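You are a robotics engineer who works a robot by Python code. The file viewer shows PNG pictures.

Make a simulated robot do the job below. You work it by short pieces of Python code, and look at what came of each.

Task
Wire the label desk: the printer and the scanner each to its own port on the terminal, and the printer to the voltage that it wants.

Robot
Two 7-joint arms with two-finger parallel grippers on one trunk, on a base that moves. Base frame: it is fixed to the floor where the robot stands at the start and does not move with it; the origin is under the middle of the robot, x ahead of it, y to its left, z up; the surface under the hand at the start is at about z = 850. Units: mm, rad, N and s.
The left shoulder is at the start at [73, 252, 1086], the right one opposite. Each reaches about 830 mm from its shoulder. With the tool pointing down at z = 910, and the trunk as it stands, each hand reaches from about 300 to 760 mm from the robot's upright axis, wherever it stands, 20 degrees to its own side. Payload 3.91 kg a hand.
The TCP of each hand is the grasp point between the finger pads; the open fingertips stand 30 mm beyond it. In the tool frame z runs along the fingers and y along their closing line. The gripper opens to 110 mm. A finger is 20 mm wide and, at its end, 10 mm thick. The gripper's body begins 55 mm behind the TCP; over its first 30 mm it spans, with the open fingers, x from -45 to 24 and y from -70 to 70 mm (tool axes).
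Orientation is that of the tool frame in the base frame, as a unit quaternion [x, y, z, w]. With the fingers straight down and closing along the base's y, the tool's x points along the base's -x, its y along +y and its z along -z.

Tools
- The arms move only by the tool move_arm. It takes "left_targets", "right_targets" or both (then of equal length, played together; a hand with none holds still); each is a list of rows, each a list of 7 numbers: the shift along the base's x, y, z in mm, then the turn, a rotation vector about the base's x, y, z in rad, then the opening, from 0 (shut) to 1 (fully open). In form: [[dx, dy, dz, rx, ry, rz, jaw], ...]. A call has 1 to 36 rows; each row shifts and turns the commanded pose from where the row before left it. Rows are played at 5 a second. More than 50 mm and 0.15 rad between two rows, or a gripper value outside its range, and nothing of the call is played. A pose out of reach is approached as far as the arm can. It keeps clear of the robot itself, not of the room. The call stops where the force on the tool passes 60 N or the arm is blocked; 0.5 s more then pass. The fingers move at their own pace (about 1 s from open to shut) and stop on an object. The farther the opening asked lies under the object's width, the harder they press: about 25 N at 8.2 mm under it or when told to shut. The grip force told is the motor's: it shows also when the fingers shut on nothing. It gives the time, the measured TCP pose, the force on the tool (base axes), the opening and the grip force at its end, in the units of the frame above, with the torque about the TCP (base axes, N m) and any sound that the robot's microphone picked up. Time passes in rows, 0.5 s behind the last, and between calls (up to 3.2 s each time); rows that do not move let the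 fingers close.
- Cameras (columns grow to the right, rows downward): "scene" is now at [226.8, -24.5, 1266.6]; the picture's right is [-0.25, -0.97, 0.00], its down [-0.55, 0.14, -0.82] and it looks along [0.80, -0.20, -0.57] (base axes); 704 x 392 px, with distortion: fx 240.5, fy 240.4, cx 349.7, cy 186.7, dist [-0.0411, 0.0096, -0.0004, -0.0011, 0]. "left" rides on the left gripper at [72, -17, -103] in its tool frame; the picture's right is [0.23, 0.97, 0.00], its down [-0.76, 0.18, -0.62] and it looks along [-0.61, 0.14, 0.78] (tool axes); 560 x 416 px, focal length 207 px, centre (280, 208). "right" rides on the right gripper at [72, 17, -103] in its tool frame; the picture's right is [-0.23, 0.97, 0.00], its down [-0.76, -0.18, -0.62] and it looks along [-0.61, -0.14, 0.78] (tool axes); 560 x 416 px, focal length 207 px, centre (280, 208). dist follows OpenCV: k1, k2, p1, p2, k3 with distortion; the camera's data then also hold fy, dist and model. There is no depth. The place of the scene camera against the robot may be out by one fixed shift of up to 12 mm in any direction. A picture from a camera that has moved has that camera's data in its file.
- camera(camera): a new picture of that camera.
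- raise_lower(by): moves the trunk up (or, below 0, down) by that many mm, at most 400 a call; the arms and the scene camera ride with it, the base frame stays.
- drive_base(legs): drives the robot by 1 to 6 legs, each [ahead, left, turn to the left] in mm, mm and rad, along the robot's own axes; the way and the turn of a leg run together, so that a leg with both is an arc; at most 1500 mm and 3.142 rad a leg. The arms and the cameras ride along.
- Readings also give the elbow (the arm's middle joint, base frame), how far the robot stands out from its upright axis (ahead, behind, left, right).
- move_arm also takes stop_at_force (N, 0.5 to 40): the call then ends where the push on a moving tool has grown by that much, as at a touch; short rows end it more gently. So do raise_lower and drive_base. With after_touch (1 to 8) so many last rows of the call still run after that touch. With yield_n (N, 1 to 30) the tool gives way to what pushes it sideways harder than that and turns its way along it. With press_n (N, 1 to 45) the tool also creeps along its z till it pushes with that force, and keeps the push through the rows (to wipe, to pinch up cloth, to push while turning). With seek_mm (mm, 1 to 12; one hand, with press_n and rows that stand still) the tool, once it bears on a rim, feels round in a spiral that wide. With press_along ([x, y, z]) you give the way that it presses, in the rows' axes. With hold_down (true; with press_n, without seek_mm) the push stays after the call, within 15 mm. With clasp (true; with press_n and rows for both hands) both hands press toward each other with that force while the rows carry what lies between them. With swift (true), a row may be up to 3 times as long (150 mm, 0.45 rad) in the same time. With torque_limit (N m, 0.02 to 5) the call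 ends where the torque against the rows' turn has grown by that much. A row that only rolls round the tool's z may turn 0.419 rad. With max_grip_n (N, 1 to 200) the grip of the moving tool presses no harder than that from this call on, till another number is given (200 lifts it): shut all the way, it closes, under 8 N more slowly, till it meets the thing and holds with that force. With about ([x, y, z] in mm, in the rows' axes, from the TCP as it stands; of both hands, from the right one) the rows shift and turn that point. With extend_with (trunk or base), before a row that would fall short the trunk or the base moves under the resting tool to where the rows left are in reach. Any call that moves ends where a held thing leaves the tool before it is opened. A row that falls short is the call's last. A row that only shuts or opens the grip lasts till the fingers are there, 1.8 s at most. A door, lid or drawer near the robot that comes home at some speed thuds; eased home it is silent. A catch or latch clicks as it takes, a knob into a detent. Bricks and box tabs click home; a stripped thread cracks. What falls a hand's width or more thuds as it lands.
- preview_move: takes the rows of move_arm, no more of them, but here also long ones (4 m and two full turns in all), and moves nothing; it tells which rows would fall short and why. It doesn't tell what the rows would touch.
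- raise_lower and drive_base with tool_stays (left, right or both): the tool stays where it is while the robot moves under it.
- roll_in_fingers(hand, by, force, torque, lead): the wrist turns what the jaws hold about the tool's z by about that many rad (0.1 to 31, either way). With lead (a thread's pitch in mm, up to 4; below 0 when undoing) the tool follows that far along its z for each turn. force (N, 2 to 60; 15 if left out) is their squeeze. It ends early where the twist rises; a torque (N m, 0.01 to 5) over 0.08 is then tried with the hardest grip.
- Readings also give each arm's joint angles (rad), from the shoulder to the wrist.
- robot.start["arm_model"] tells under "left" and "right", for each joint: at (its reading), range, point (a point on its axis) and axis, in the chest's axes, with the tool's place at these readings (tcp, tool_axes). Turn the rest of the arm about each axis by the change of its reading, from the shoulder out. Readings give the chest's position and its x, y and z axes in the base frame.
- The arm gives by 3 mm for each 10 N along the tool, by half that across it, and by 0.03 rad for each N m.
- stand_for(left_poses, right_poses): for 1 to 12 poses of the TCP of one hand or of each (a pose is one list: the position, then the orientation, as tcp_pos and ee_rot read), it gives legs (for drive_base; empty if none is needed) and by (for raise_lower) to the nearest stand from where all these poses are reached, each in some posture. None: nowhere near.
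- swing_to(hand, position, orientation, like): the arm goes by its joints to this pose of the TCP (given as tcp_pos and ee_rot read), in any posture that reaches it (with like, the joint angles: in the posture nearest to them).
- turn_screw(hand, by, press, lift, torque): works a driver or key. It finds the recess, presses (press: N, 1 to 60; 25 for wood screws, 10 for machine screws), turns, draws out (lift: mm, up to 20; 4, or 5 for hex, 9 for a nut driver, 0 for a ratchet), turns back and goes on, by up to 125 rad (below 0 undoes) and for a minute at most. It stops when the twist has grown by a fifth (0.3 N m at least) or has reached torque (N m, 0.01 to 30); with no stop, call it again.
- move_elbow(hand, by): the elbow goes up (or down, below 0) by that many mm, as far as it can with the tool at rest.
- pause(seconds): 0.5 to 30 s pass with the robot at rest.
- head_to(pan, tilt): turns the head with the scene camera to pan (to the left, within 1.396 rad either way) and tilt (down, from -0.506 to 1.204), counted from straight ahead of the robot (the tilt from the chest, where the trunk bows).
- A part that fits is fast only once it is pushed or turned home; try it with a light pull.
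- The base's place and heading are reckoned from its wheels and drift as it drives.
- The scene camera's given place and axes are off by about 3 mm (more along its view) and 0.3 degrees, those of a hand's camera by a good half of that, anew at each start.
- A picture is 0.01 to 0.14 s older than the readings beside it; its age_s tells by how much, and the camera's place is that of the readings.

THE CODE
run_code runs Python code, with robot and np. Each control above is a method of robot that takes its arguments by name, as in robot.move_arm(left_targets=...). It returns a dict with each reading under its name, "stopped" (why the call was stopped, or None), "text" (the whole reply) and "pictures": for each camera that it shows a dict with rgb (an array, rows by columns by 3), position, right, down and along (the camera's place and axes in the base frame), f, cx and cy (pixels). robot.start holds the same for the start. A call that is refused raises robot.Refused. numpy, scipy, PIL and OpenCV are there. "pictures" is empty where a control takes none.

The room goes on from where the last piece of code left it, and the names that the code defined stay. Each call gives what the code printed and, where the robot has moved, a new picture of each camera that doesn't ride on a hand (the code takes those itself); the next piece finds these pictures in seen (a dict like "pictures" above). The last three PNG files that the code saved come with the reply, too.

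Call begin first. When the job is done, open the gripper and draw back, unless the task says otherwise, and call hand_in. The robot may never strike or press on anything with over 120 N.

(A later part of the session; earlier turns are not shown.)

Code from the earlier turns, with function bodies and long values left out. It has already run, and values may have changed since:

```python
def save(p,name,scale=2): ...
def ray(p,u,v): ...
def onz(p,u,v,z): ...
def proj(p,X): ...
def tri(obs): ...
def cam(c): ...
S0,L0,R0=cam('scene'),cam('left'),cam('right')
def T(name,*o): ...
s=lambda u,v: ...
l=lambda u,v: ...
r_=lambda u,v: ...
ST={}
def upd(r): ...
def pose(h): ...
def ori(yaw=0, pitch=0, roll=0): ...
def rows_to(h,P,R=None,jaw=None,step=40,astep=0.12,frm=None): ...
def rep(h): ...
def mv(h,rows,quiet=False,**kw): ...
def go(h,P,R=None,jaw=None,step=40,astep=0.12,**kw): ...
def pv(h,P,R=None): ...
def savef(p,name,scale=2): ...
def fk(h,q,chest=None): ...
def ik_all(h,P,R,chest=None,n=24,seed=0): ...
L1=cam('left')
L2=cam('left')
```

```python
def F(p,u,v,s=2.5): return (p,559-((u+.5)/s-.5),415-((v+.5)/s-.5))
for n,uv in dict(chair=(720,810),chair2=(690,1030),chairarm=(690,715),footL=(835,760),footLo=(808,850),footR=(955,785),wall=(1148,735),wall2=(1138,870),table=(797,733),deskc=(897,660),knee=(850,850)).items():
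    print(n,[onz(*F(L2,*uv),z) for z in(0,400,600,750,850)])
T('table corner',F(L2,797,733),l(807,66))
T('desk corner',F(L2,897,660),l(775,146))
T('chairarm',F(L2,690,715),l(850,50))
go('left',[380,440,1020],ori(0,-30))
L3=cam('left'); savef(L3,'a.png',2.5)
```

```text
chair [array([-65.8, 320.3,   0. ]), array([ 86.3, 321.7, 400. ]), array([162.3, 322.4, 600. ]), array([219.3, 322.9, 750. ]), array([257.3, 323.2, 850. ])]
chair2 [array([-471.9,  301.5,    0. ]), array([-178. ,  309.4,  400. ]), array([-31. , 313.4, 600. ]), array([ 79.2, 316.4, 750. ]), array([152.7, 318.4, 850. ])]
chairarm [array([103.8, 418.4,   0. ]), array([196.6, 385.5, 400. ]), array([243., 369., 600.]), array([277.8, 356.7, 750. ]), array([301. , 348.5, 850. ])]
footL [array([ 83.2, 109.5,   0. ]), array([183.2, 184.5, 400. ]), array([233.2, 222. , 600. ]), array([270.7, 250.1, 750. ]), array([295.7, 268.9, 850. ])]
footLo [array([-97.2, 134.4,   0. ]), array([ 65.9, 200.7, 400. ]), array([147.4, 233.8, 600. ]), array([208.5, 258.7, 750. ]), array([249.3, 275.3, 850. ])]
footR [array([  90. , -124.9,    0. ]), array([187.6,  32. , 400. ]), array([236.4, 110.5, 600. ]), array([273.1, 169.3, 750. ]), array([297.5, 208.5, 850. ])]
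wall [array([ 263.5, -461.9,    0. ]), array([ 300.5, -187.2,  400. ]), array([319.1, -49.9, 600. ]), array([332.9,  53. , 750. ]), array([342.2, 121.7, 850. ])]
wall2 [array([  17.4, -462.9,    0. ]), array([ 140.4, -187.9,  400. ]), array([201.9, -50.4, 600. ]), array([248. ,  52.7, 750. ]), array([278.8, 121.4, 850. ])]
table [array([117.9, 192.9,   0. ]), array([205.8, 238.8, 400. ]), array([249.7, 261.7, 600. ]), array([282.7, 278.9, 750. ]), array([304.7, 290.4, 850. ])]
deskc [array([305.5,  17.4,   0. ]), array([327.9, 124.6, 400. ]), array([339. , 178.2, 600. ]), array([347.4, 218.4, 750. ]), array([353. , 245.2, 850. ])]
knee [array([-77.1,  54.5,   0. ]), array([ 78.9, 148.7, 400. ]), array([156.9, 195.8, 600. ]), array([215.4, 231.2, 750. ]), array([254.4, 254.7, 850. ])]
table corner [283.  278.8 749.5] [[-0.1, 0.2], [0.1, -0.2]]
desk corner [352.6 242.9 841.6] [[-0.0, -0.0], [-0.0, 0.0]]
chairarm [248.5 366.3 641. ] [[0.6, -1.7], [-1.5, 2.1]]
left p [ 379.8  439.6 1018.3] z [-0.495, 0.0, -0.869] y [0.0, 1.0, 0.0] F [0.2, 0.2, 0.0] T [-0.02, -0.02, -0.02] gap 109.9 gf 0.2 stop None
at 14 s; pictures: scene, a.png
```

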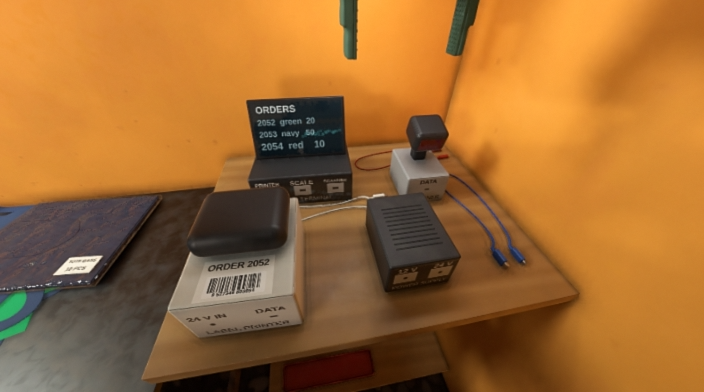

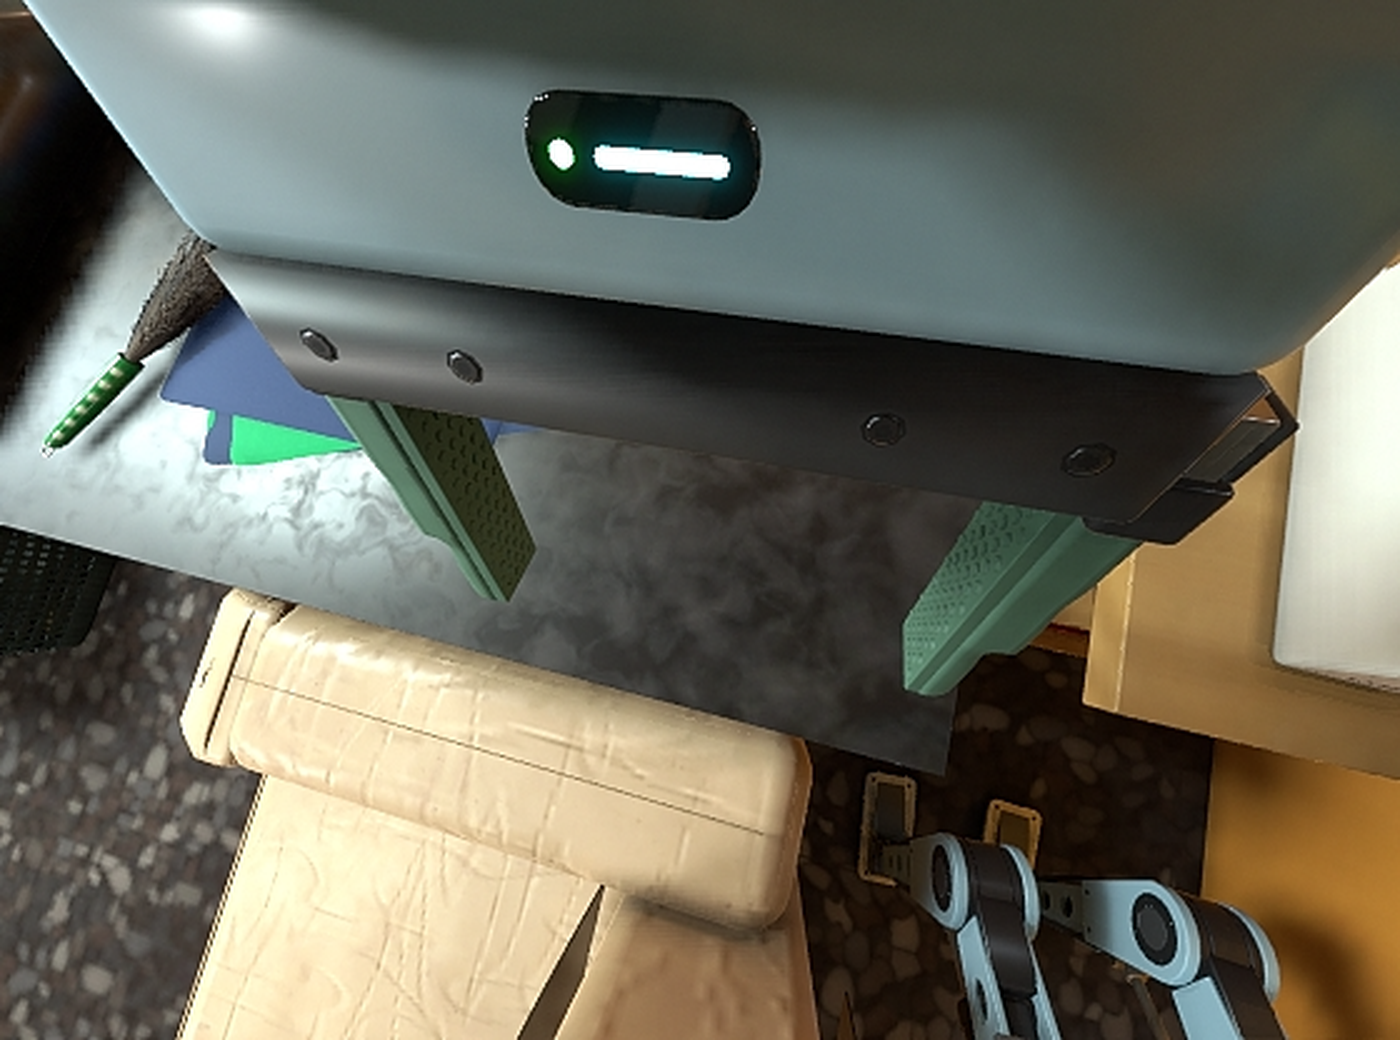

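```python
T('knee',F(L2,850,850),F(L3,945,875))
T('kneeR',F(L2,1050,890),F(L3,1150,925))
T('chair edge',F(L2,720,810),F(L3,800,880))
T('chair back',F(L2,515,855),F(L3,603,886))
go('left',[380,440,1080],ori(0,0))
print(ST['left_joint angles'])
pv('left',[300,440,1080],ori(-150,10))
pv('left',[300,440,1080],ori(150,10))
```

```text
knee [117.6 170.7 491.2] [[-0.0, 1.2], [-0.1, -1.2]]
kneeR [104.5 -73.  434.6] [[-0.1, -0.4], [0.1, 0.5]]
chair edge [134.5 329.7 577.2] [[4.3, -7.1], [-4.0, 7.8]]
chair back [ 47.8 531.5 555.7] [[-0.0, 0.1], [0.0, -0.1]]
left p [ 379.5  443.4 1080.6] z [-0.004, 0.004, -1.0] y [0.0, 1.0, 0.004] F [0.2, -0.3, -0.6] T [-0.01, -0.03, -0.01] gap 109.9 gf 0.0 stop None
[2.979, 1.407, -1.939, 1.967, 1.899, -1.976, 0.6]
left hand would fall short: row 9, 11, 13, 15, 17, 18, 19, 20, 21, 22 (row 9: joint 1, 6 at its end (1 is at the shoulder); short by 3.0 mm and 0.052 rad; another posture of the arm reaches the last pose; with extend_with the robot looks for a place from which the rows are in reach)
left hand would fall short: row 5, 6, 7, 8, 9, 10, 11, 12, 13, 14, 15, 16, 17, 18, 19, 20, 21, 22 (row 5: joint 1, 6 at its end (1 is at the shoulder); short by 3.0 mm and 0.052 rad; another posture of the arm reaches the last pose; with extend_with the robot looks for a place from which the rows are in reach)
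at 15 s; pictures: scene
```

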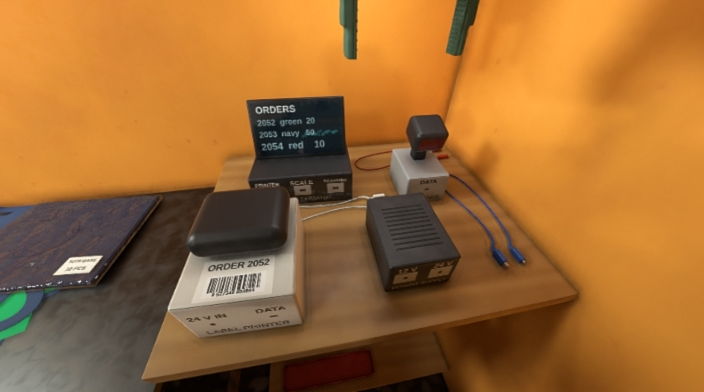

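```python
for P,R in [([400,520,1000],ori(150,0)),([400,520,1000],ori(-170,0)),([430,520,1000],ori(-170,15))]:
    pv('left',P,R)
```

```text
every row is in reach
every row is in reach
every row is in reach
at 15 s; pictures: scene
```

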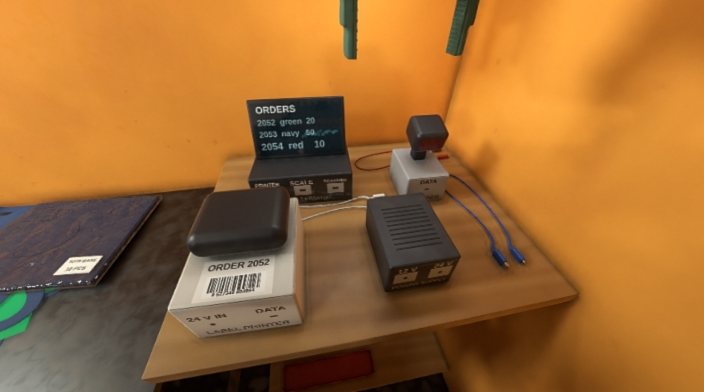

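```python
go('left',[430,520,1000],ori(-170,15))
L4=cam('left'); savef(L4,'a.png',2.5); print(ST['left_joint angles'],ST['left_elbow'])
```

```text
left p [ 430.2  519.6 1000.2] z [-0.255, -0.046, -0.966] y [0.175, -0.985, 0.001] F [0.1, -0.2, -0.5] T [-0.02, 0.0, -0.01] gap 109.9 gf 0.0 stop None
[2.412, 1.325, -1.674, 1.548, 1.756, -2.009, -2.7] [179.5, 565.0, 1120.6]
at 21 s; pictures: scene, a.png
```

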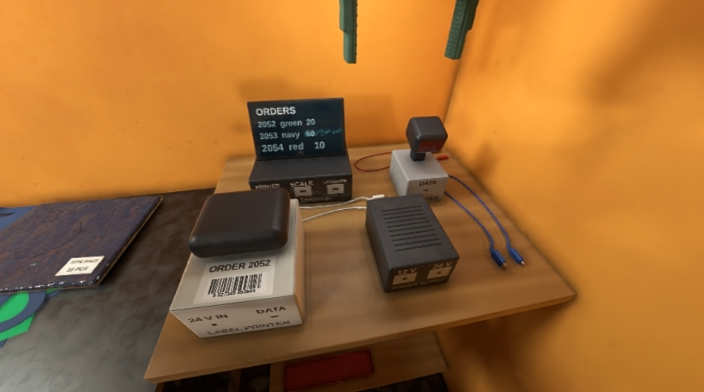

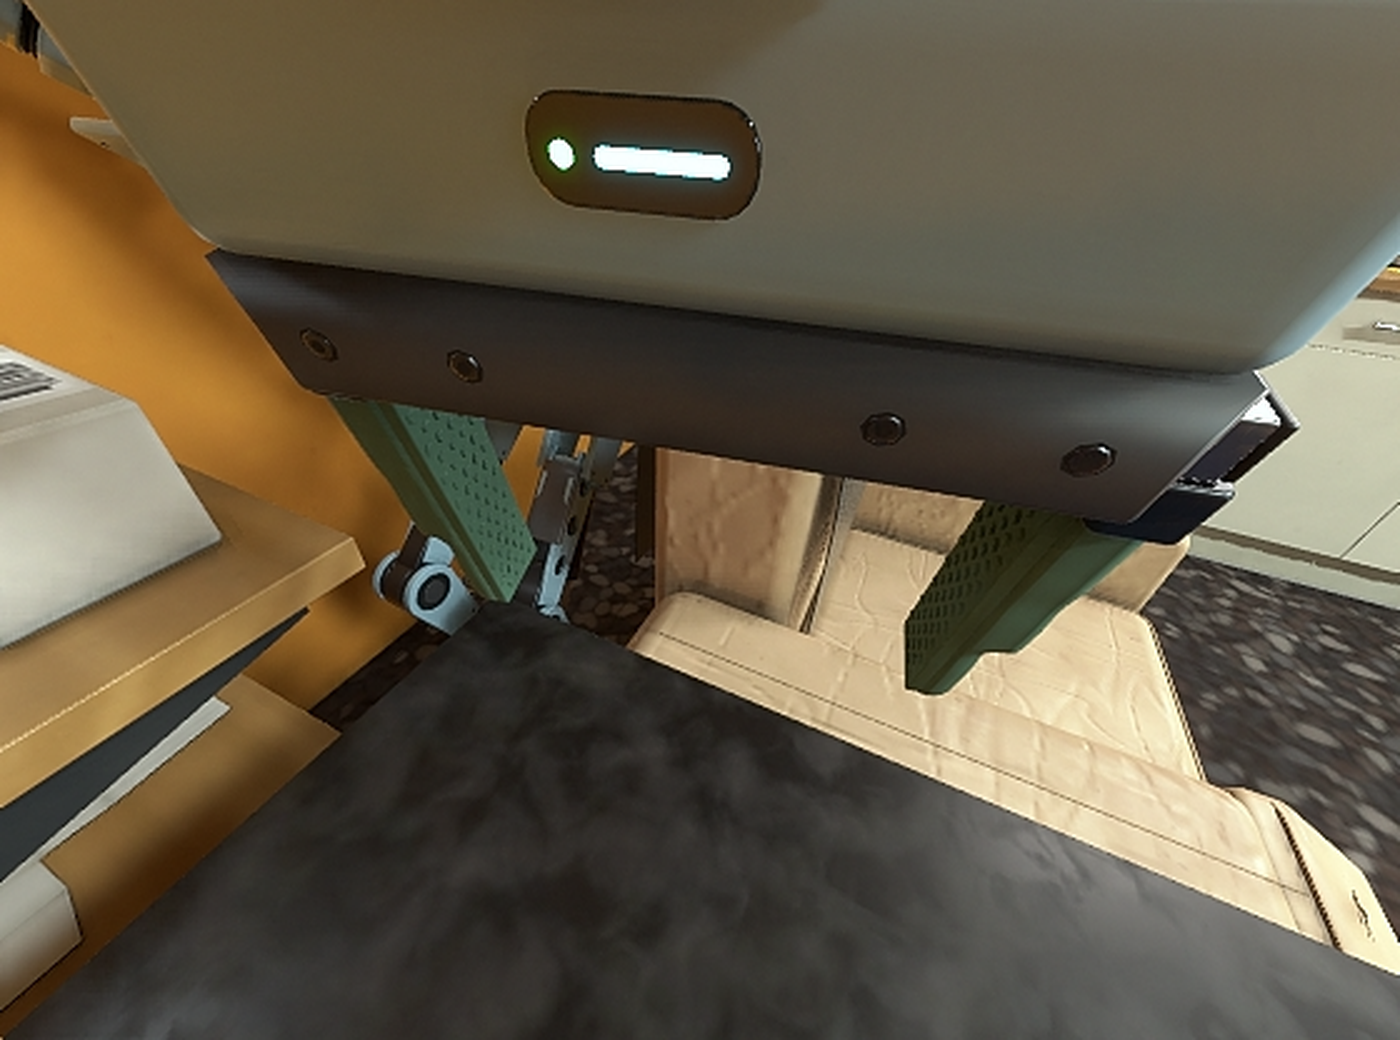

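```python
T('post',F(L2,733,955),F(L3,847,990))
print(onz(*F(L4,620,460),0),onz(*F(L4,1300,590),0))
go('left',[450,450,1020],ori(-80,5),quiet=True)
go('left',[480,350,1060],ori(0,10))
go('right',[540,-150,1130],ori(0,20))
def body(): print('chest',ST['chest position'],ST['chest axes'][0],'base',ST['robot x, y, heading'],'out',ST['stands out'],'travel',ST['trunk travel left (down, up)'],'\n elbows',ST['left_elbow'],ST['right_elbow'],'\n qL',ST['left_joint angles'],'\n qR',ST['right_joint angles'])
body()
```

```text
post [ 52.9 287.6 615.7] [[-0.1, 1.3], [0.0, -1.4]]
[-1056.7  -389.5     0. ] [-1387.   1953.7     0. ]
left p [ 479.4  350.2 1058.6] z [0.171, 0.004, -0.985] y [-0.002, 1.0, 0.004] F [-0.9, -0.2, -0.1] T [-0.02, 0.01, 0.01] gap 109.9 gf 0.0 stop None
right p [ 539.2 -149.1 1132.3] z [0.344, -0.003, -0.939] y [0.004, 1.0, -0.001] F [0.1, 0.0, 0.6] T [-0.01, 0.0, -0.03] gap 109.9 gf 0.0 stop None
chest [55.5, 1.3, 1097.3] [0.8599, -0.0001, -0.5104] base [-0.0, -3.9, 0.002] out [561.0, 306.0, 612.0, 475.0] travel [-351.0, 164.0] 
 elbows [223.6, 542.2, 1150.7] [328.6, -411.0, 1229.7] 
 qL [2.489, 1.145, -1.548, 1.915, 1.723, -1.744, 0.784] 
 qR [2.615, 0.588, -1.573, 1.693, -1.429, 1.641, -2.03]
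at 28 s; pictures: scene
```

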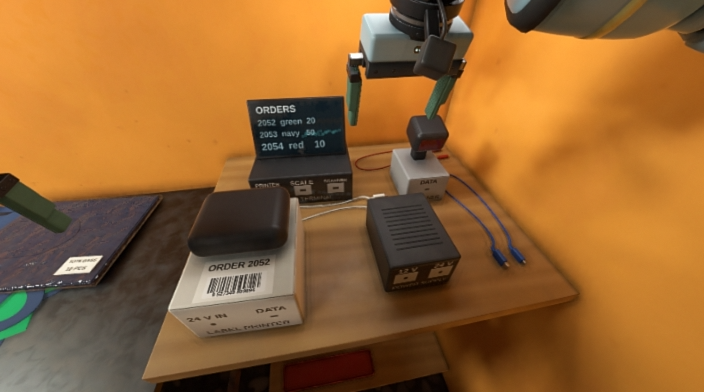

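```python
go('right',[610,-100,1160],ori(0,20),step=20)
body()
upd(robot.head_to(pan=-1.0,tilt=0.3)); W1=cam('scene'); save(W1,'a.png',2)
```

```text
right p [ 611.4 -102.8 1156.8] z [0.335, 0.003, -0.942] y [-0.008, 1.0, 0.001] F [0.0, -0.4, -0.3] T [0.0, -0.05, 0.02] gap 109.9 gf 0.0 stop None
chest [55.8, 0.8, 1097.3] [0.8598, -0.0001, -0.5106] base [-0.0, -4.0, 0.002] out [633.0, 306.0, 611.0, 396.0] travel [-351.0, 164.0] 
 elbows [223.6, 542.2, 1150.7] [359.3, -327.5, 1235.6] 
 qL [2.489, 1.145, -1.546, 1.916, 1.723, -1.744, 0.784] 
 qR [2.59, 0.323, -1.569, 1.241, -1.457, 1.656, -2.224]
at 31 s; pictures: scene, a.png
```

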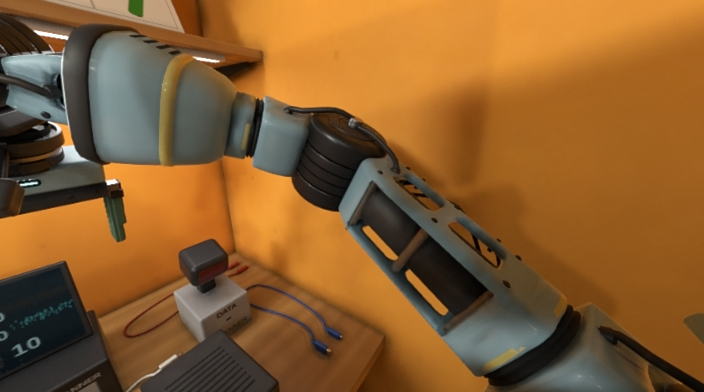

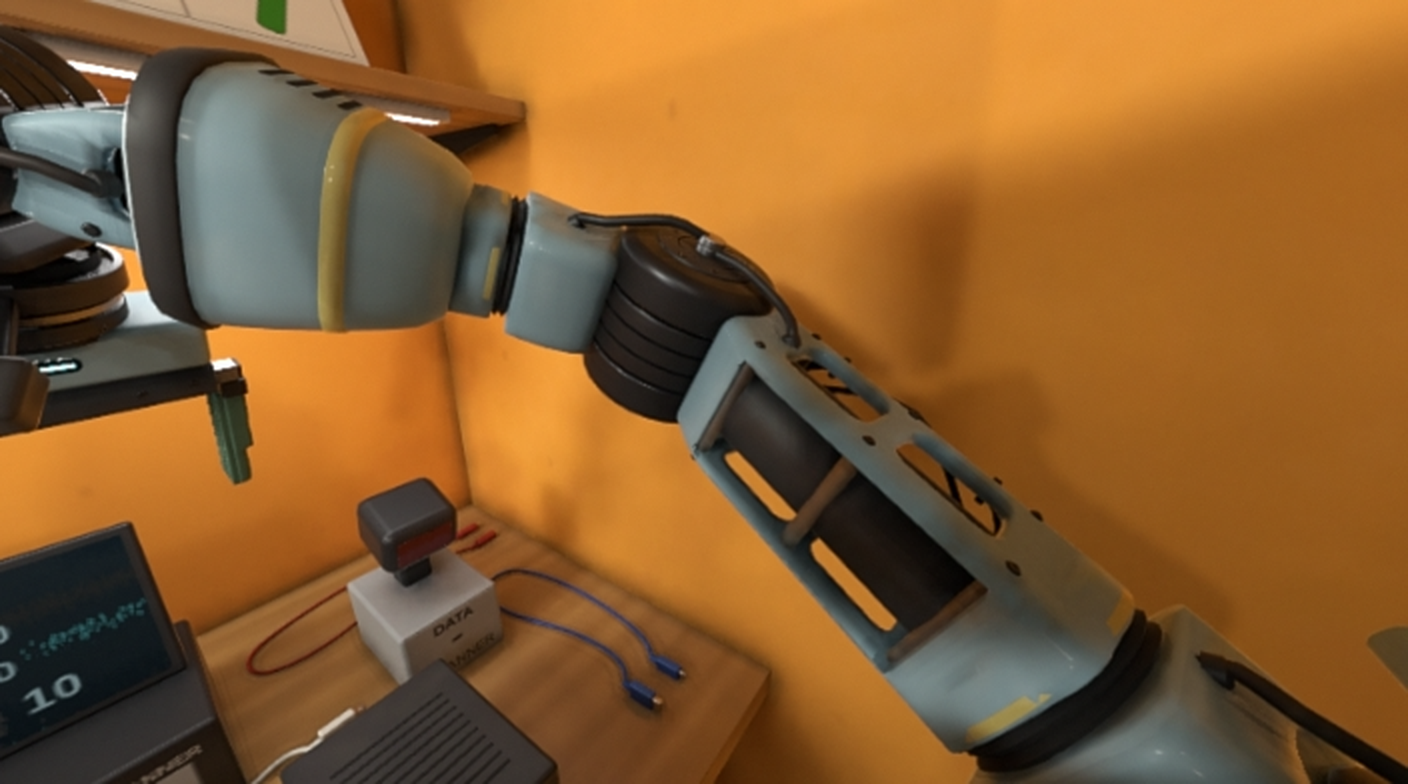

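```python
go('right',[620,-100,1100],ori(0,20),step=20)
body()
upd(robot.head_to(pan=0.0,tilt=-0.3)); W2=cam('scene'); save(W2,'a.png',2)
print(W2['position'],W2['along'],W1['position'])
```

```text
right p [ 619.9  -98.9 1101.3] z [0.348, 0.001, -0.937] y [0.004, 1.0, 0.003] F [0.4, -1.0, 0.1] T [-0.01, 0.0, 0.01] gap 109.9 gf 0.2 stop None
chest [56.0, -0.7, 1098.8] [0.8607, 0.0001, -0.509] base [-0.0, -4.0, 0.002] out [642.0, 306.0, 611.0, 407.0] travel [-351.0, 164.0] 
 elbows [223.4, 541.7, 1149.2] [368.6, -337.6, 1213.8] 
 qL [2.485, 1.147, -1.55, 1.916, 1.721, -1.74, 0.784] 
 qR [2.513, 0.353, -1.62, 1.335, -1.511, 1.552, -2.155]
[ 221.3    0.1 1360.4] [1.  0.  0.3] [ 188.2  -88.3 1298.5]
at 33 s; pictures: scene, a.png
```

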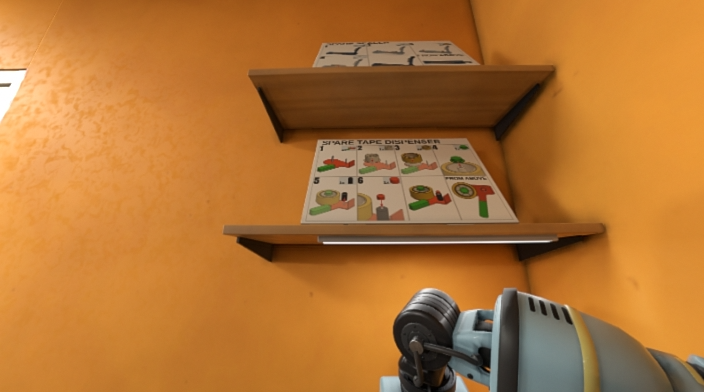

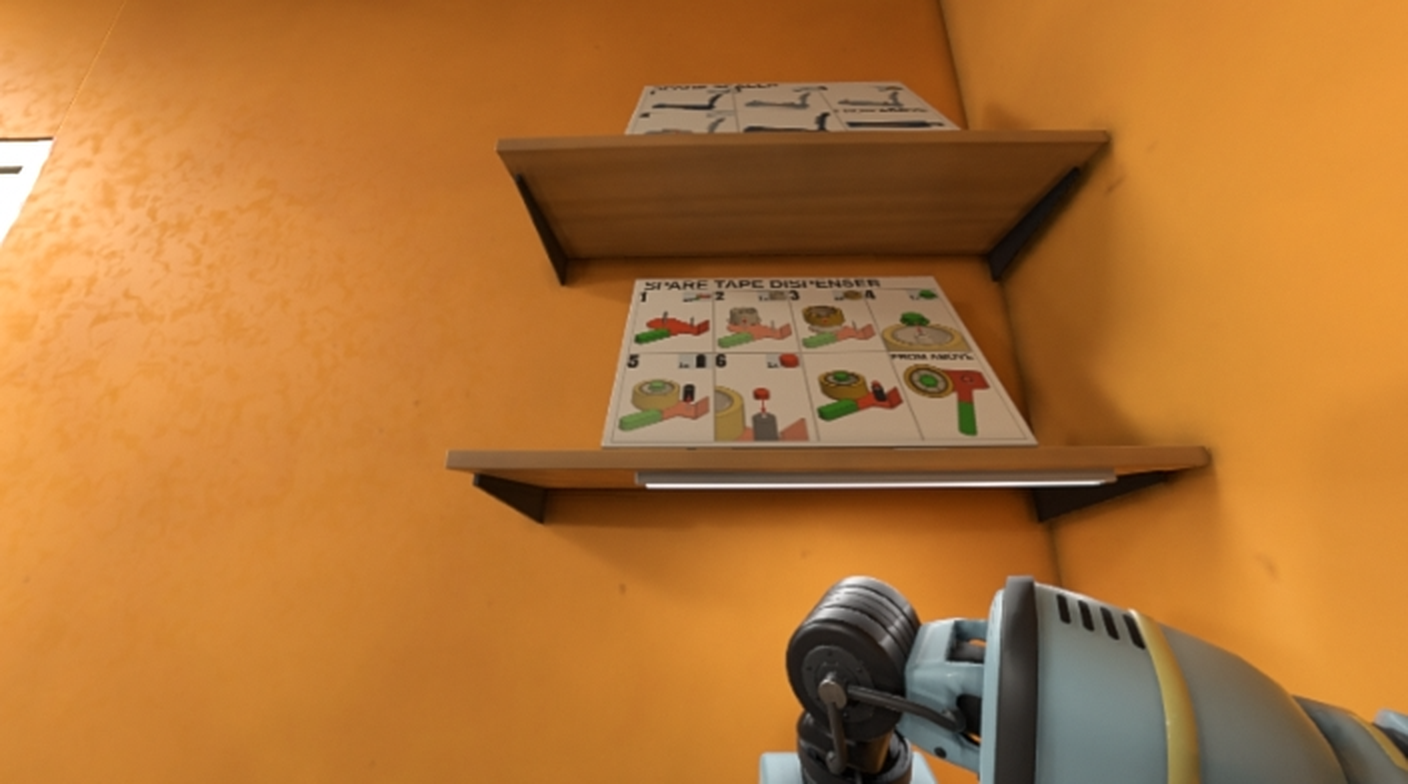

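```python
T('shelf corner low',(W2,1208/2,463/2),(W1,525/2,119/2))
T('lamp end',(W2,1108/2,484/2),(W1,441/2,123/2))
T('desk back right',(W1,470/2,503/2),(S0,1068/2.5,415/2.5),F(L1,1362,655))
T('red far tip',(W1,479/2,526/2),F(L1,1385,722))
T('red near tip',(W1,497/2,535/2),(S0,1087/2.5,447/2.5))
T('desk front right',(W1,770/2,670/2),s(1422,782),r_(165,62))
for x in (620,640,660,900):
    o,d=ray(W2,448/2,469/2); print(o+d*(x-o[0])/d[0]); o,d=ray(W2,1208/2,463/2); print(o+d*(x-o[0])/d[0])
o,d=ray(W2,1055/2,540/2); print([o+d*(x-o[0])/d[0] for x in (870,900,930)])
```

```text
shelf corner low [ 643.3 -457.7 1405.8] [[0.2, -0.2], [-0.1, 0.2]]
lamp end [ 654.2 -369.3 1389.7] [[0.3, -0.5], [-0.3, 0.5]]
desk back right [ 877.3 -469.1  852.8] [[2.3, 1.1], [-1.5, -2.8], [1.2, -1.5]]
red far tip [ 804.4 -431.2  866.6] [[0.1, -1.2], [2.2, -1.0]]
red near tip [ 742.4 -419.3  878.9] [[-0.2, -0.3], [0.1, 0.3]]
desk front right [ 335.7 -463.7  838.8] [[0.7, -0.5], [-0.4, -0.4], [1.0, -0.1]]
[ 620.   208.4 1400.5]
[ 620.  -432.1 1403. ]
[ 640.   218.9 1402.5]
[ 640.  -453.8 1405.1]
[ 660.   229.3 1404.5]
[ 660.  -475.5 1407.3]
[ 900.   354.8 1428.6]
[ 900.  -735.7 1432.9]
[array([ 870. , -463.1, 1332.2]), array([ 900. , -484.6, 1330.9]), array([ 930. , -506. , 1329.6])]
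at 33 s; pictures: none, as the robot has not moved
```

```python
upd(robot.head_to(pan=-0.2,tilt=0.6))
r=upd(robot.move_elbow(hand='right',by=-50)); print(r['stopped']); body()
r=upd(robot.raise_lower(by=50,tool_stays='both')); print(r['stopped']); body()
```

```text
None
chest [55.7, -0.1, 1093.1] [0.8584, 0.0, -0.513] base [-0.0, -4.0, 0.002] out [642.0, 307.0, 610.0, 408.0] travel [-351.0, 164.0] 
 elbows [224.8, 546.7, 1147.3] [383.6, -334.4, 1172.1] 
 qL [2.522, 1.143, -1.576, 1.913, 1.733, -1.738, 0.782] 
 qR [2.365, 0.335, -1.356, 1.328, -1.703, 1.723, -2.166]
None
chest [47.1, -0.9, 1144.8] [0.8923, 0.0, -0.4514] base [-0.0, -4.0, 0.002] out [642.0, 291.0, 615.0, 413.0] travel [-401.0, 114.0] 
 elbows [213.6, 544.5, 1187.0] [378.7, -339.0, 1198.1] 
 qL [2.375, 1.162, -1.642, 1.946, 1.656, -1.621, 0.782] 
 qR [2.211, 0.356, -1.396, 1.372, -1.758, 1.644, -2.145]
at 38 s; pictures: scene
```

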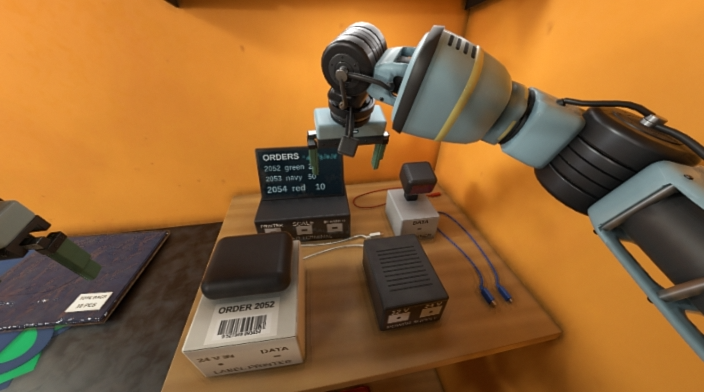

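```python
for i in range(2):
    r=upd(robot.move_elbow(hand='right',by=-40)); print(r['stopped'],ST['stands out'])
    r=upd(robot.raise_lower(by=55,tool_stays='both')); print(r['stopped'],ST['stands out'])
    if ST['stands out'][3]>435: break
r=upd(robot.move_elbow(hand='right',by=-40))
r=upd(robot.move_elbow(hand='left',by=-100))
body(); rep('left'); rep('right')
```

```text
None [642.0, 290.0, 614.0, 408.0]
None [643.0, 280.0, 614.0, 407.0]
None [643.0, 280.0, 613.0, 393.0]
None [642.0, 280.0, 598.0, 379.0]
chest [-13.8, 0.5, 1260.3] [0.991, 0.0, -0.1337] base [-0.0, -4.0, 0.002] out [642.0, 280.0, 596.0, 354.0] travel [-511.0, 4.0] 
 elbows [196.0, 518.5, 1189.4] [326.1, -275.0, 1168.0] 
 qL [1.281, 1.004, -1.04, 1.768, 1.267, -1.641, 0.67] 
 qR [1.374, 0.134, -0.834, 1.141, -2.447, 1.731, -2.47]
left p [ 480.1  351.4 1058.1] z [0.175, 0.002, -0.985] y [0.002, 1.0, 0.002] F [-0.1, -0.1, -0.4] T [-0.02, 0.02, -0.01] gap 109.9 gf 0.1 stop None
right p [ 619.7  -99.3 1101.2] z [0.343, 0.004, -0.939] y [0.001, 1.0, 0.004] F [-0.2, -1.2, -0.8] T [-0.02, 0.01, 0.01] gap 109.9 gf 0.0 stop None
at 46 s; pictures: scene
```

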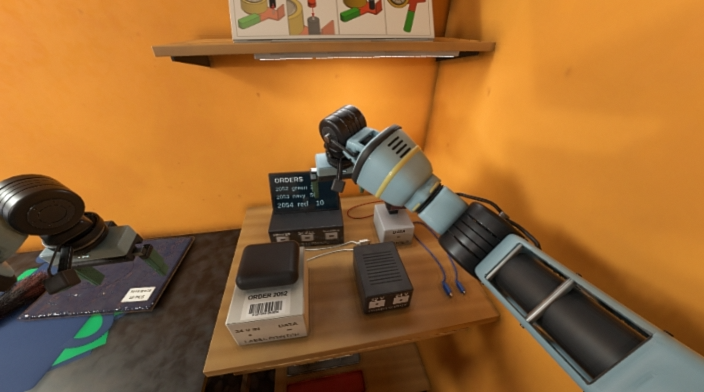

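```python
r=upd(robot.drive_base(legs=[[0,50,0]])); print(r['text'])
WALL=-465
def rmargin(): return ST['robot x, y, heading'][1]-ST['stands out'][3]-WALL
def gor(P,R=None,jaw=None,step=40,astep=0.12,chunk=2,**kw):
    rows=rows_to('right',P,R,jaw,step,astep)
    for i in range(0,len(rows),chunk):
        r=mv('right',rows[i:i+chunk],quiet=True,**kw)
        if r['stopped']: break
        if ST['right_elbow'][1]-70<WALL+45:
            print('elbow near wall',ST['right_elbow']); upd(robot.move_elbow(hand='right',by=-40)); print(' ->',ST['right_elbow'])
            if ST['right_elbow'][1]-70<WALL+30: print('ABORT'); rep('right'); raise RuntimeError('elbow')
    rep('right'); print('   elbow',ST['right_elbow'],'margin',round(rmargin()),'q',ST['right_joint angles']); return r
```

```text
t: 47.3
left_tcp_pos: [480.1, 401.4, 1058.7]
left_ee_rot: [0.001, 0.996, 0.0, 0.088]
left_wrist_force: [0.3, -0.5, 0.3]
left_wrist_torque: [-0.04, 0.03, -0.06]
left_finger_gap: 109.9
left_gripper_force: 0.1
left_joint angles: [1.281, 1.004, -1.042, 1.768, 1.269, -1.641, 0.67]
left_elbow: [194.3, 568.2, 1189.5]
right_tcp_pos: [621.1, -48.2, 1102.5]
right_ee_rot: [0.001, 0.985, 0.002, 0.174]
right_wrist_force: [0.1, 0.0, -0.3]
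right_wrist_torque: [-0.02, 0.01, 0.02]
right_finger_gap: 109.9
right_gripper_force: 0.1
right_joint angles: [1.374, 0.134, -0.834, 1.141, -2.447, 1.731, -2.47]
right_elbow: [327.9, -222.9, 1168.2]
trunk travel left (down, up): [-511.0, 3.0]
robot x, y, heading: [-3.5, 53.7, 0.0]
stands out: [642.0, 280.0, 597.0, 354.0]
chest position: [-14.8, 51.5, 1260.6]
chest axes: [[0.991, 0.0009, -0.1337], [-0.001, 1.0, -0.0005], [0.1337, 0.0006, 0.991]]
head pan, tilt: [-0.201, 0.6]
at 47 s; pictures: scene
```

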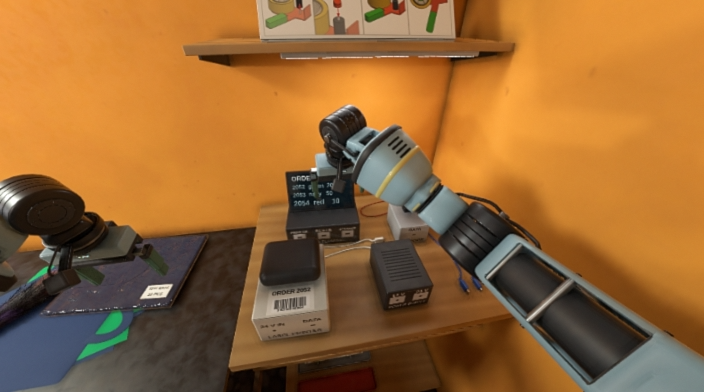

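```python
upd(robot.head_to(pan=-0.2,tilt=0.9))
gor([590,-110,1010],ori(0,25))
R1=cam('right'); savef(R1,'a.png',2.5)
gor([500,-320,1030],ori(0,20))
R2=cam('right'); savef(R2,'b.png',2.5)
```

```text
right p [ 589.2 -111.2 1010.1] z [0.422, 0.001, -0.907] y [0.003, 1.0, 0.003] F [-1.2, -0.3, 0.9] T [0.01, 0.0, -0.02] gap 109.9 gf 0.1 stop None
   elbow [287.5, -313.9, 1118.2] margin 74 q [1.187, 0.419, -0.984, 1.461, -2.412, 1.534, -2.344]
elbow near wall [254.6, -374.3, 1111.7]
 -> [248.6, -345.6, 1079.1]
right p [ 535.4 -227.8 1020.1] z [0.379, -0.002, -0.925] y [-0.002, 1.0, -0.002] F [-0.3, -0.6, -0.7] T [0.0, 0.0, 0.0] gap 109.9 gf 0.1 stop stopped in row 2 (right hand): the arm was blocked (forearm on something outside); the commanded pose is now the measured one
   elbow [223.6, -393.8, 1092.1] margin -4 q [0.97, 0.665, -0.688, 1.717, -2.358, 1.656, -2.515]
at 53 s; pictures: scene, a.png, b.png
```

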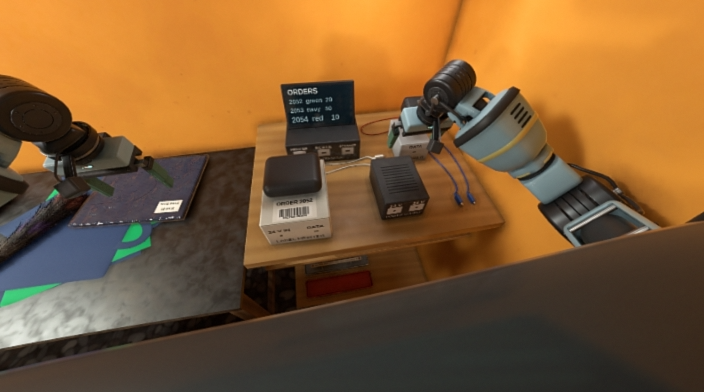

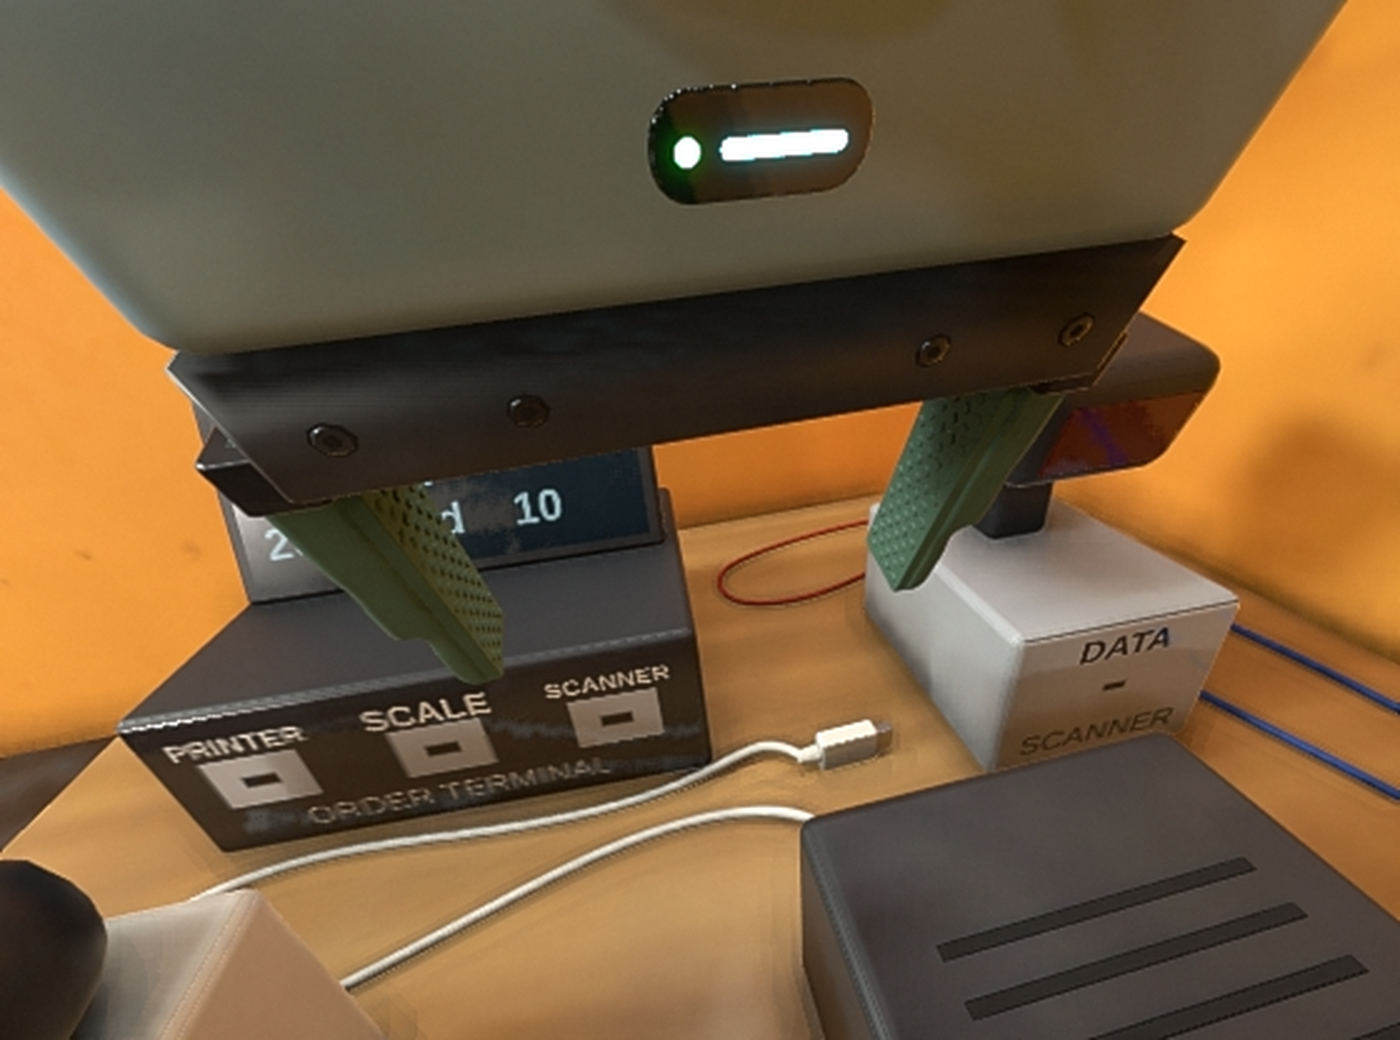

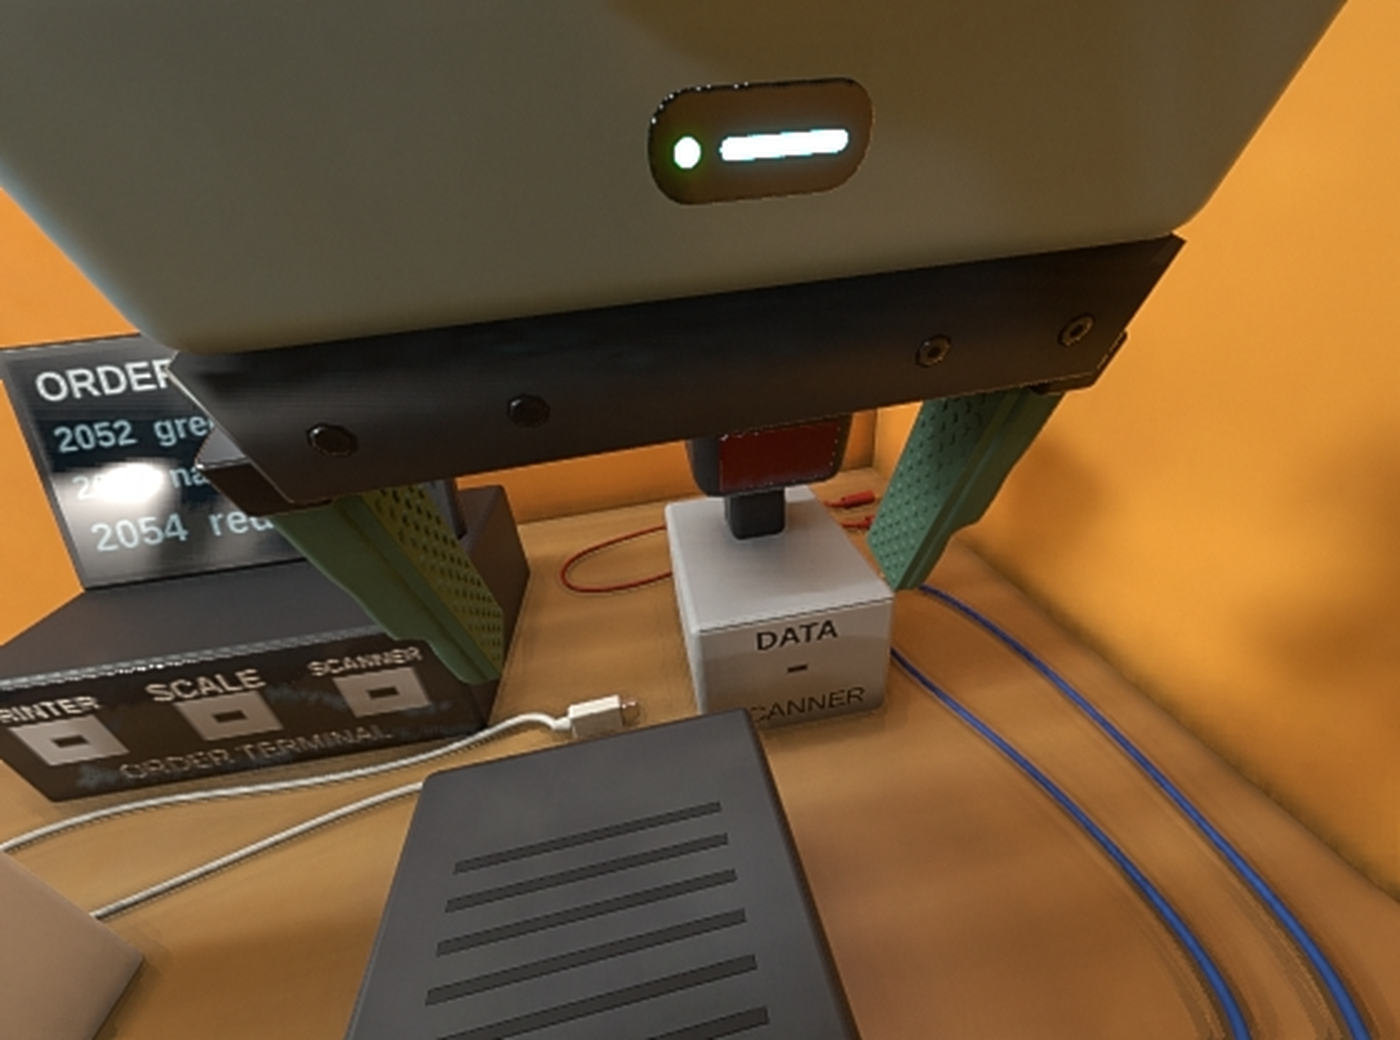

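```python
r=upd(robot.move_elbow(hand='right',by=-60)); print(r['stopped']); body(); rep('right'); print(rmargin())
```

```text
None
chest [-14.0, 49.7, 1260.8] [0.9911, 0.0009, -0.1329] base [-3.5, 53.9, 0.0] out [557.0, 280.0, 596.0, 451.0] travel [-512.0, 3.0] 
 elbows [194.3, 568.2, 1189.5] [220.9, -327.0, 1035.2] 
 qL [1.281, 1.002, -1.042, 1.768, 1.267, -1.639, 0.672] 
 qR [0.81, 0.419, -0.339, 1.716, -2.642, 1.838, -2.759]
right p [ 535.6 -228.3 1020.2] z [0.379, 0.0, -0.925] y [0.0, 1.0, 0.0] F [0.0, 0.0, 0.5] T [-0.03, -0.02, 0.03] gap 109.9 gf 0.1 stop None
67.89999999999998
at 54 s; pictures: scene
```

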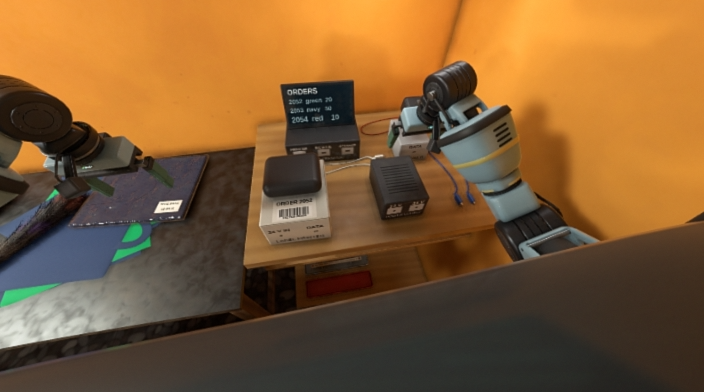

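```python
r=upd(robot.move_elbow(hand='left',by=-150)); print(r['stopped'],ST['left_elbow'],ST['left_joint angles'])
for rows in ([[0,0,0,0,0,0,1]]*5,[[2,0,0,0,0,0,1]]*5,[[-2,0,0,0,0,0,1]]*5,[[0,-20,0,0,0,0,1]]*3,[[0,20,0,0,0,0,1]]*3,[[0,-20,0,0,0,0,1]]*3):
    mv('left',rows,quiet=True); print(rows[0],ST['left_tcp_pos'],ST['left_elbow'],ST['left_joint angles'],ST['right_elbow'])
```

```text
None [200.1, 510.7, 1088.3] [0.895, 0.71, -0.396, 1.77, 0.906, -2.005, 0.475]
[0, 0, 0, 0, 0, 0, 1] [479.9, 400.9, 1058.1] [203.0, 511.6, 1091.8] [0.897, 0.712, -0.398, 1.77, 0.906, -2.004, 0.475] [221.1, -325.5, 1034.5]
[2, 0, 0, 0, 0, 0, 1] [488.8, 401.2, 1057.3] [207.5, 529.6, 1115.8] [0.988, 0.789, -0.557, 1.724, 1.005, -1.902, 0.527] [221.1, -325.5, 1034.5]
[-2, 0, 0, 0, 0, 0, 1] [480.7, 400.0, 1058.1] [196.8, 548.8, 1142.0] [1.056, 0.888, -0.707, 1.761, 1.117, -1.81, 0.599] [220.6, -327.7, 1035.1]
[0, -20, 0, 0, 0, 0, 1] [479.9, 340.4, 1057.0] [224.5, 528.6, 1145.1] [1.15, 0.813, -0.846, 1.812, 1.127, -1.81, 0.763] [221.4, -328.8, 1034.2]
[0, 20, 0, 0, 0, 0, 1] [477.7, 401.3, 1058.5] [192.9, 559.4, 1155.7] [1.114, 0.935, -0.796, 1.773, 1.169, -1.759, 0.627] [221.4, -328.8, 1034.2]
[0, -20, 0, 0, 0, 0, 1] [479.9, 340.9, 1059.3] [223.2, 530.7, 1143.6] [1.143, 0.808, -0.836, 1.808, 1.122, -1.817, 0.757] [221.4, -328.8, 1034.2]
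at 63 s; pictures: scene
```

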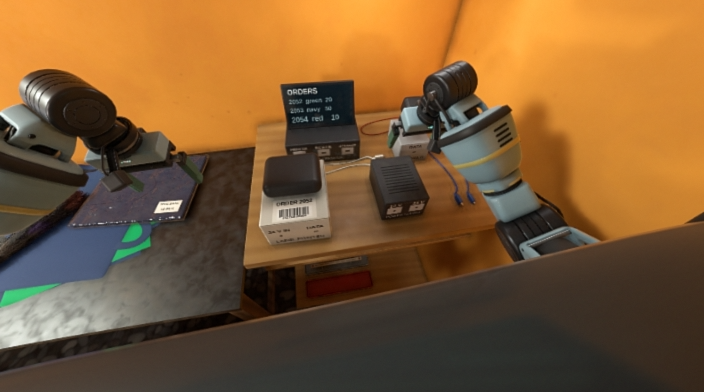

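```python
def grip_pts(p,R,h):
    sy=17 if h=='right' else -17
    loc=[[sx,sy_,30] for sx in(-10,10) for sy_ in(-65,65)]+[[sx,sy_,z] for sx in(-45,24) for sy_ in(-70,70) for z in(-55,-110)]+[[95,sy,-103]]
    return p+R.apply(loc)
q0=np.array(ST['right_joint angles'])
path=[q0,np.array([0.35,0.2,-0.1,2.2,-2.7,1.85,-2.8]),np.array([-0.45,0.16,0,2.35,-2.7,1.8,-2.8]),np.array([-0.45,0.16,0,1.6,-2.7,1.1,-2.8]),np.array([0.05,0.16,0,0.45,-2.6,0.3,-2.6])]
PATH=[]
for a,b in zip(path[:-1],path[1:]):
    for t in(1/3,2/3,1):
        q=a+(b-a)*t; p,R,pts=fk('right',q); g=grip_pts(p,R,'right'); PATH.append(q)
        print(np.round(q,2).tolist(),'tcp',p,'elb',pts[3],'wr',pts[5],'gmin',g.min(0),'gmax',g.max(0))
```

```text
[0.66, 0.35, -0.26, 1.88, -2.66, 1.84, -2.77] tcp [ 500.2 -193.9 1001.8] elb [ 189.4 -308.3  999.7] wr [ 424.8 -213.2 1175.2] gmin [ 371.3 -275.1  964.9] gmax [ 524.9 -126.  1126.2]
[0.5, 0.27, -0.18, 2.04, -2.68, 1.85, -2.79] tcp [ 459.3 -170.9  989.7] elb [ 150.3 -287.1  969. ] wr [ 380.3 -207.1 1158.7] gmin [ 329.  -260.5  947.6] gmax [ 486.  -101.3 1118.7]
[0.35, 0.2, -0.1, 2.2, -2.7, 1.85, -2.8] tcp [ 416.  -159.3  983.4] elb [ 105.5 -265.5  945.7] wr [ 332.5 -208.3 1146.9] gmin [ 284.5 -257.3  936.8] gmax [ 442.9  -88.3 1115.6]
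[0.08, 0.19, -0.07, 2.25, -2.7, 1.83, -2.8] tcp [ 336.4 -162.1  904.5] elb [  19.6 -262.3  930. ] wr [ 285.  -213.8 1080. ] gmin [ 217.1 -262.6  855.9] gmax [ 365.   -90.8 1037.5]
[-0.18, 0.17, -0.03, 2.3, -2.7, 1.82, -2.8] tcp [ 242.5 -165.8  847.4] elb [ -67.5 -259.   937.6] wr [ 224.6 -219.2 1028.9] gmin [ 140.1 -268.3  799.3] gmax [288.1 -94.3 975.6]
[-0.45, 0.16, 0.0, 2.35, -2.7, 1.8, -2.8] tcp [ 140.  -170.1  814.4] elb [-149.8 -255.7  968. ] wr [ 156.  -224.5  995.7] gmin [  58.4 -274.3  767. ] gmax [205.6 -98.6 941.2]
[-0.45, 0.16, 0.0, 2.1, -2.7, 1.57, -2.8] tcp [ 139.4 -178.2  738.7] elb [-149.8 -255.7  968. ] wr [ 154.3 -234.9  919.5] gmin [  61.2 -286.5  691.4] gmax [ 210.6 -106.9  865.7]
[-0.45, 0.16, 0.0, 1.85, -2.7, 1.33, -2.8] tcp [ 120.2 -192.2  664.7] elb [-149.8 -255.7  968. ] wr [ 133.7 -246.6  846.3] gmin [  46.2 -301.7  618.8] gmax [ 195.9 -122.1  790.7]
[-0.45, 0.16, 0.0, 1.6, -2.7, 1.1, -2.8] tcp [  82.6 -211.4  597.1] elb [-149.8 -255.7  968. ] wr [  95.5 -258.9  780.6] gmin [  13.6 -319.   554. ] gmax [ 162.3 -143.3  720.9]
[-0.28, 0.16, 0.0, 1.22, -2.67, 0.83, -2.73] tcp [ 101.2 -239.2  525.5] elb [ -99.4 -255.6  946.1] wr [ 100.3 -277.   711.8] gmin [  36.8 -342.2  484.6] gmax [ 179.7 -177.2  647.3]
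[-0.12, 0.16, 0.0, 0.83, -2.63, 0.57, -2.67] tcp [ 110.6 -270.6  474.1] elb [ -46.1 -255.6  932.9] wr [  98.3 -292.   662.5] gmin [  35.1 -362.2  436. ] gmax [ 189.2 -199.5  592.7]
[0.05, 0.16, 0.0, 0.45, -2.6, 0.3, -2.6] tcp [ 110.3 -302.5  445.6] elb [   8.6 -255.5  928.6] wr [  90.6 -301.7  634.7] gmin [  26.9 -376.8  409.6] gmax [ 187.3 -211.8  563.7]
at 63 s; pictures: none, as the robot has not moved
```

```python
r=upd(robot.drive_base(legs=[[-170,0,0]])); print(r['stopped']); body()
for q in PATH[:6]:
    p,R,pts=fk('right',q)
    try:
        r=upd(robot.swing_to(hand='right',position=p.tolist(),orientation=R.as_quat().tolist(),like=q.tolist()))
    except robot.Refused as e:
        print('refused',e); break
    print(r['stopped'],ST['right_tcp_pos'],ST['right_elbow'],ST['right_joint angles'],round(rmargin()))
    if r['stopped'] or np.abs(np.array(ST['right_joint angles'])-q).max()>0.25: break
```

```text
None
chest [-186.6, 49.3, 1259.5] [0.991, -0.0002, -0.1335] base [-171.3, 53.1, -0.0] out [556.0, 280.0, 558.0, 452.0] travel [-511.0, 3.0] 
 elbows [51.9, 526.6, 1142.8] [52.8, -326.6, 1034.9] 
 qL [1.143, 0.81, -0.834, 1.808, 1.122, -1.817, 0.757] 
 qR [0.812, 0.421, -0.34, 1.719, -2.641, 1.84, -2.758]
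None [327.0, -194.1, 1000.4] [18.6, -343.8, 1018.5] [0.698, 0.471, -0.382, 1.881, -2.545, 1.765, -2.649] 50
None [285.8, -170.6, 989.7] [-9.9, -363.1, 1009.5] [0.595, 0.546, -0.415, 2.044, -2.464, 1.684, -2.525] 28
at 67 s; pictures: scene
```

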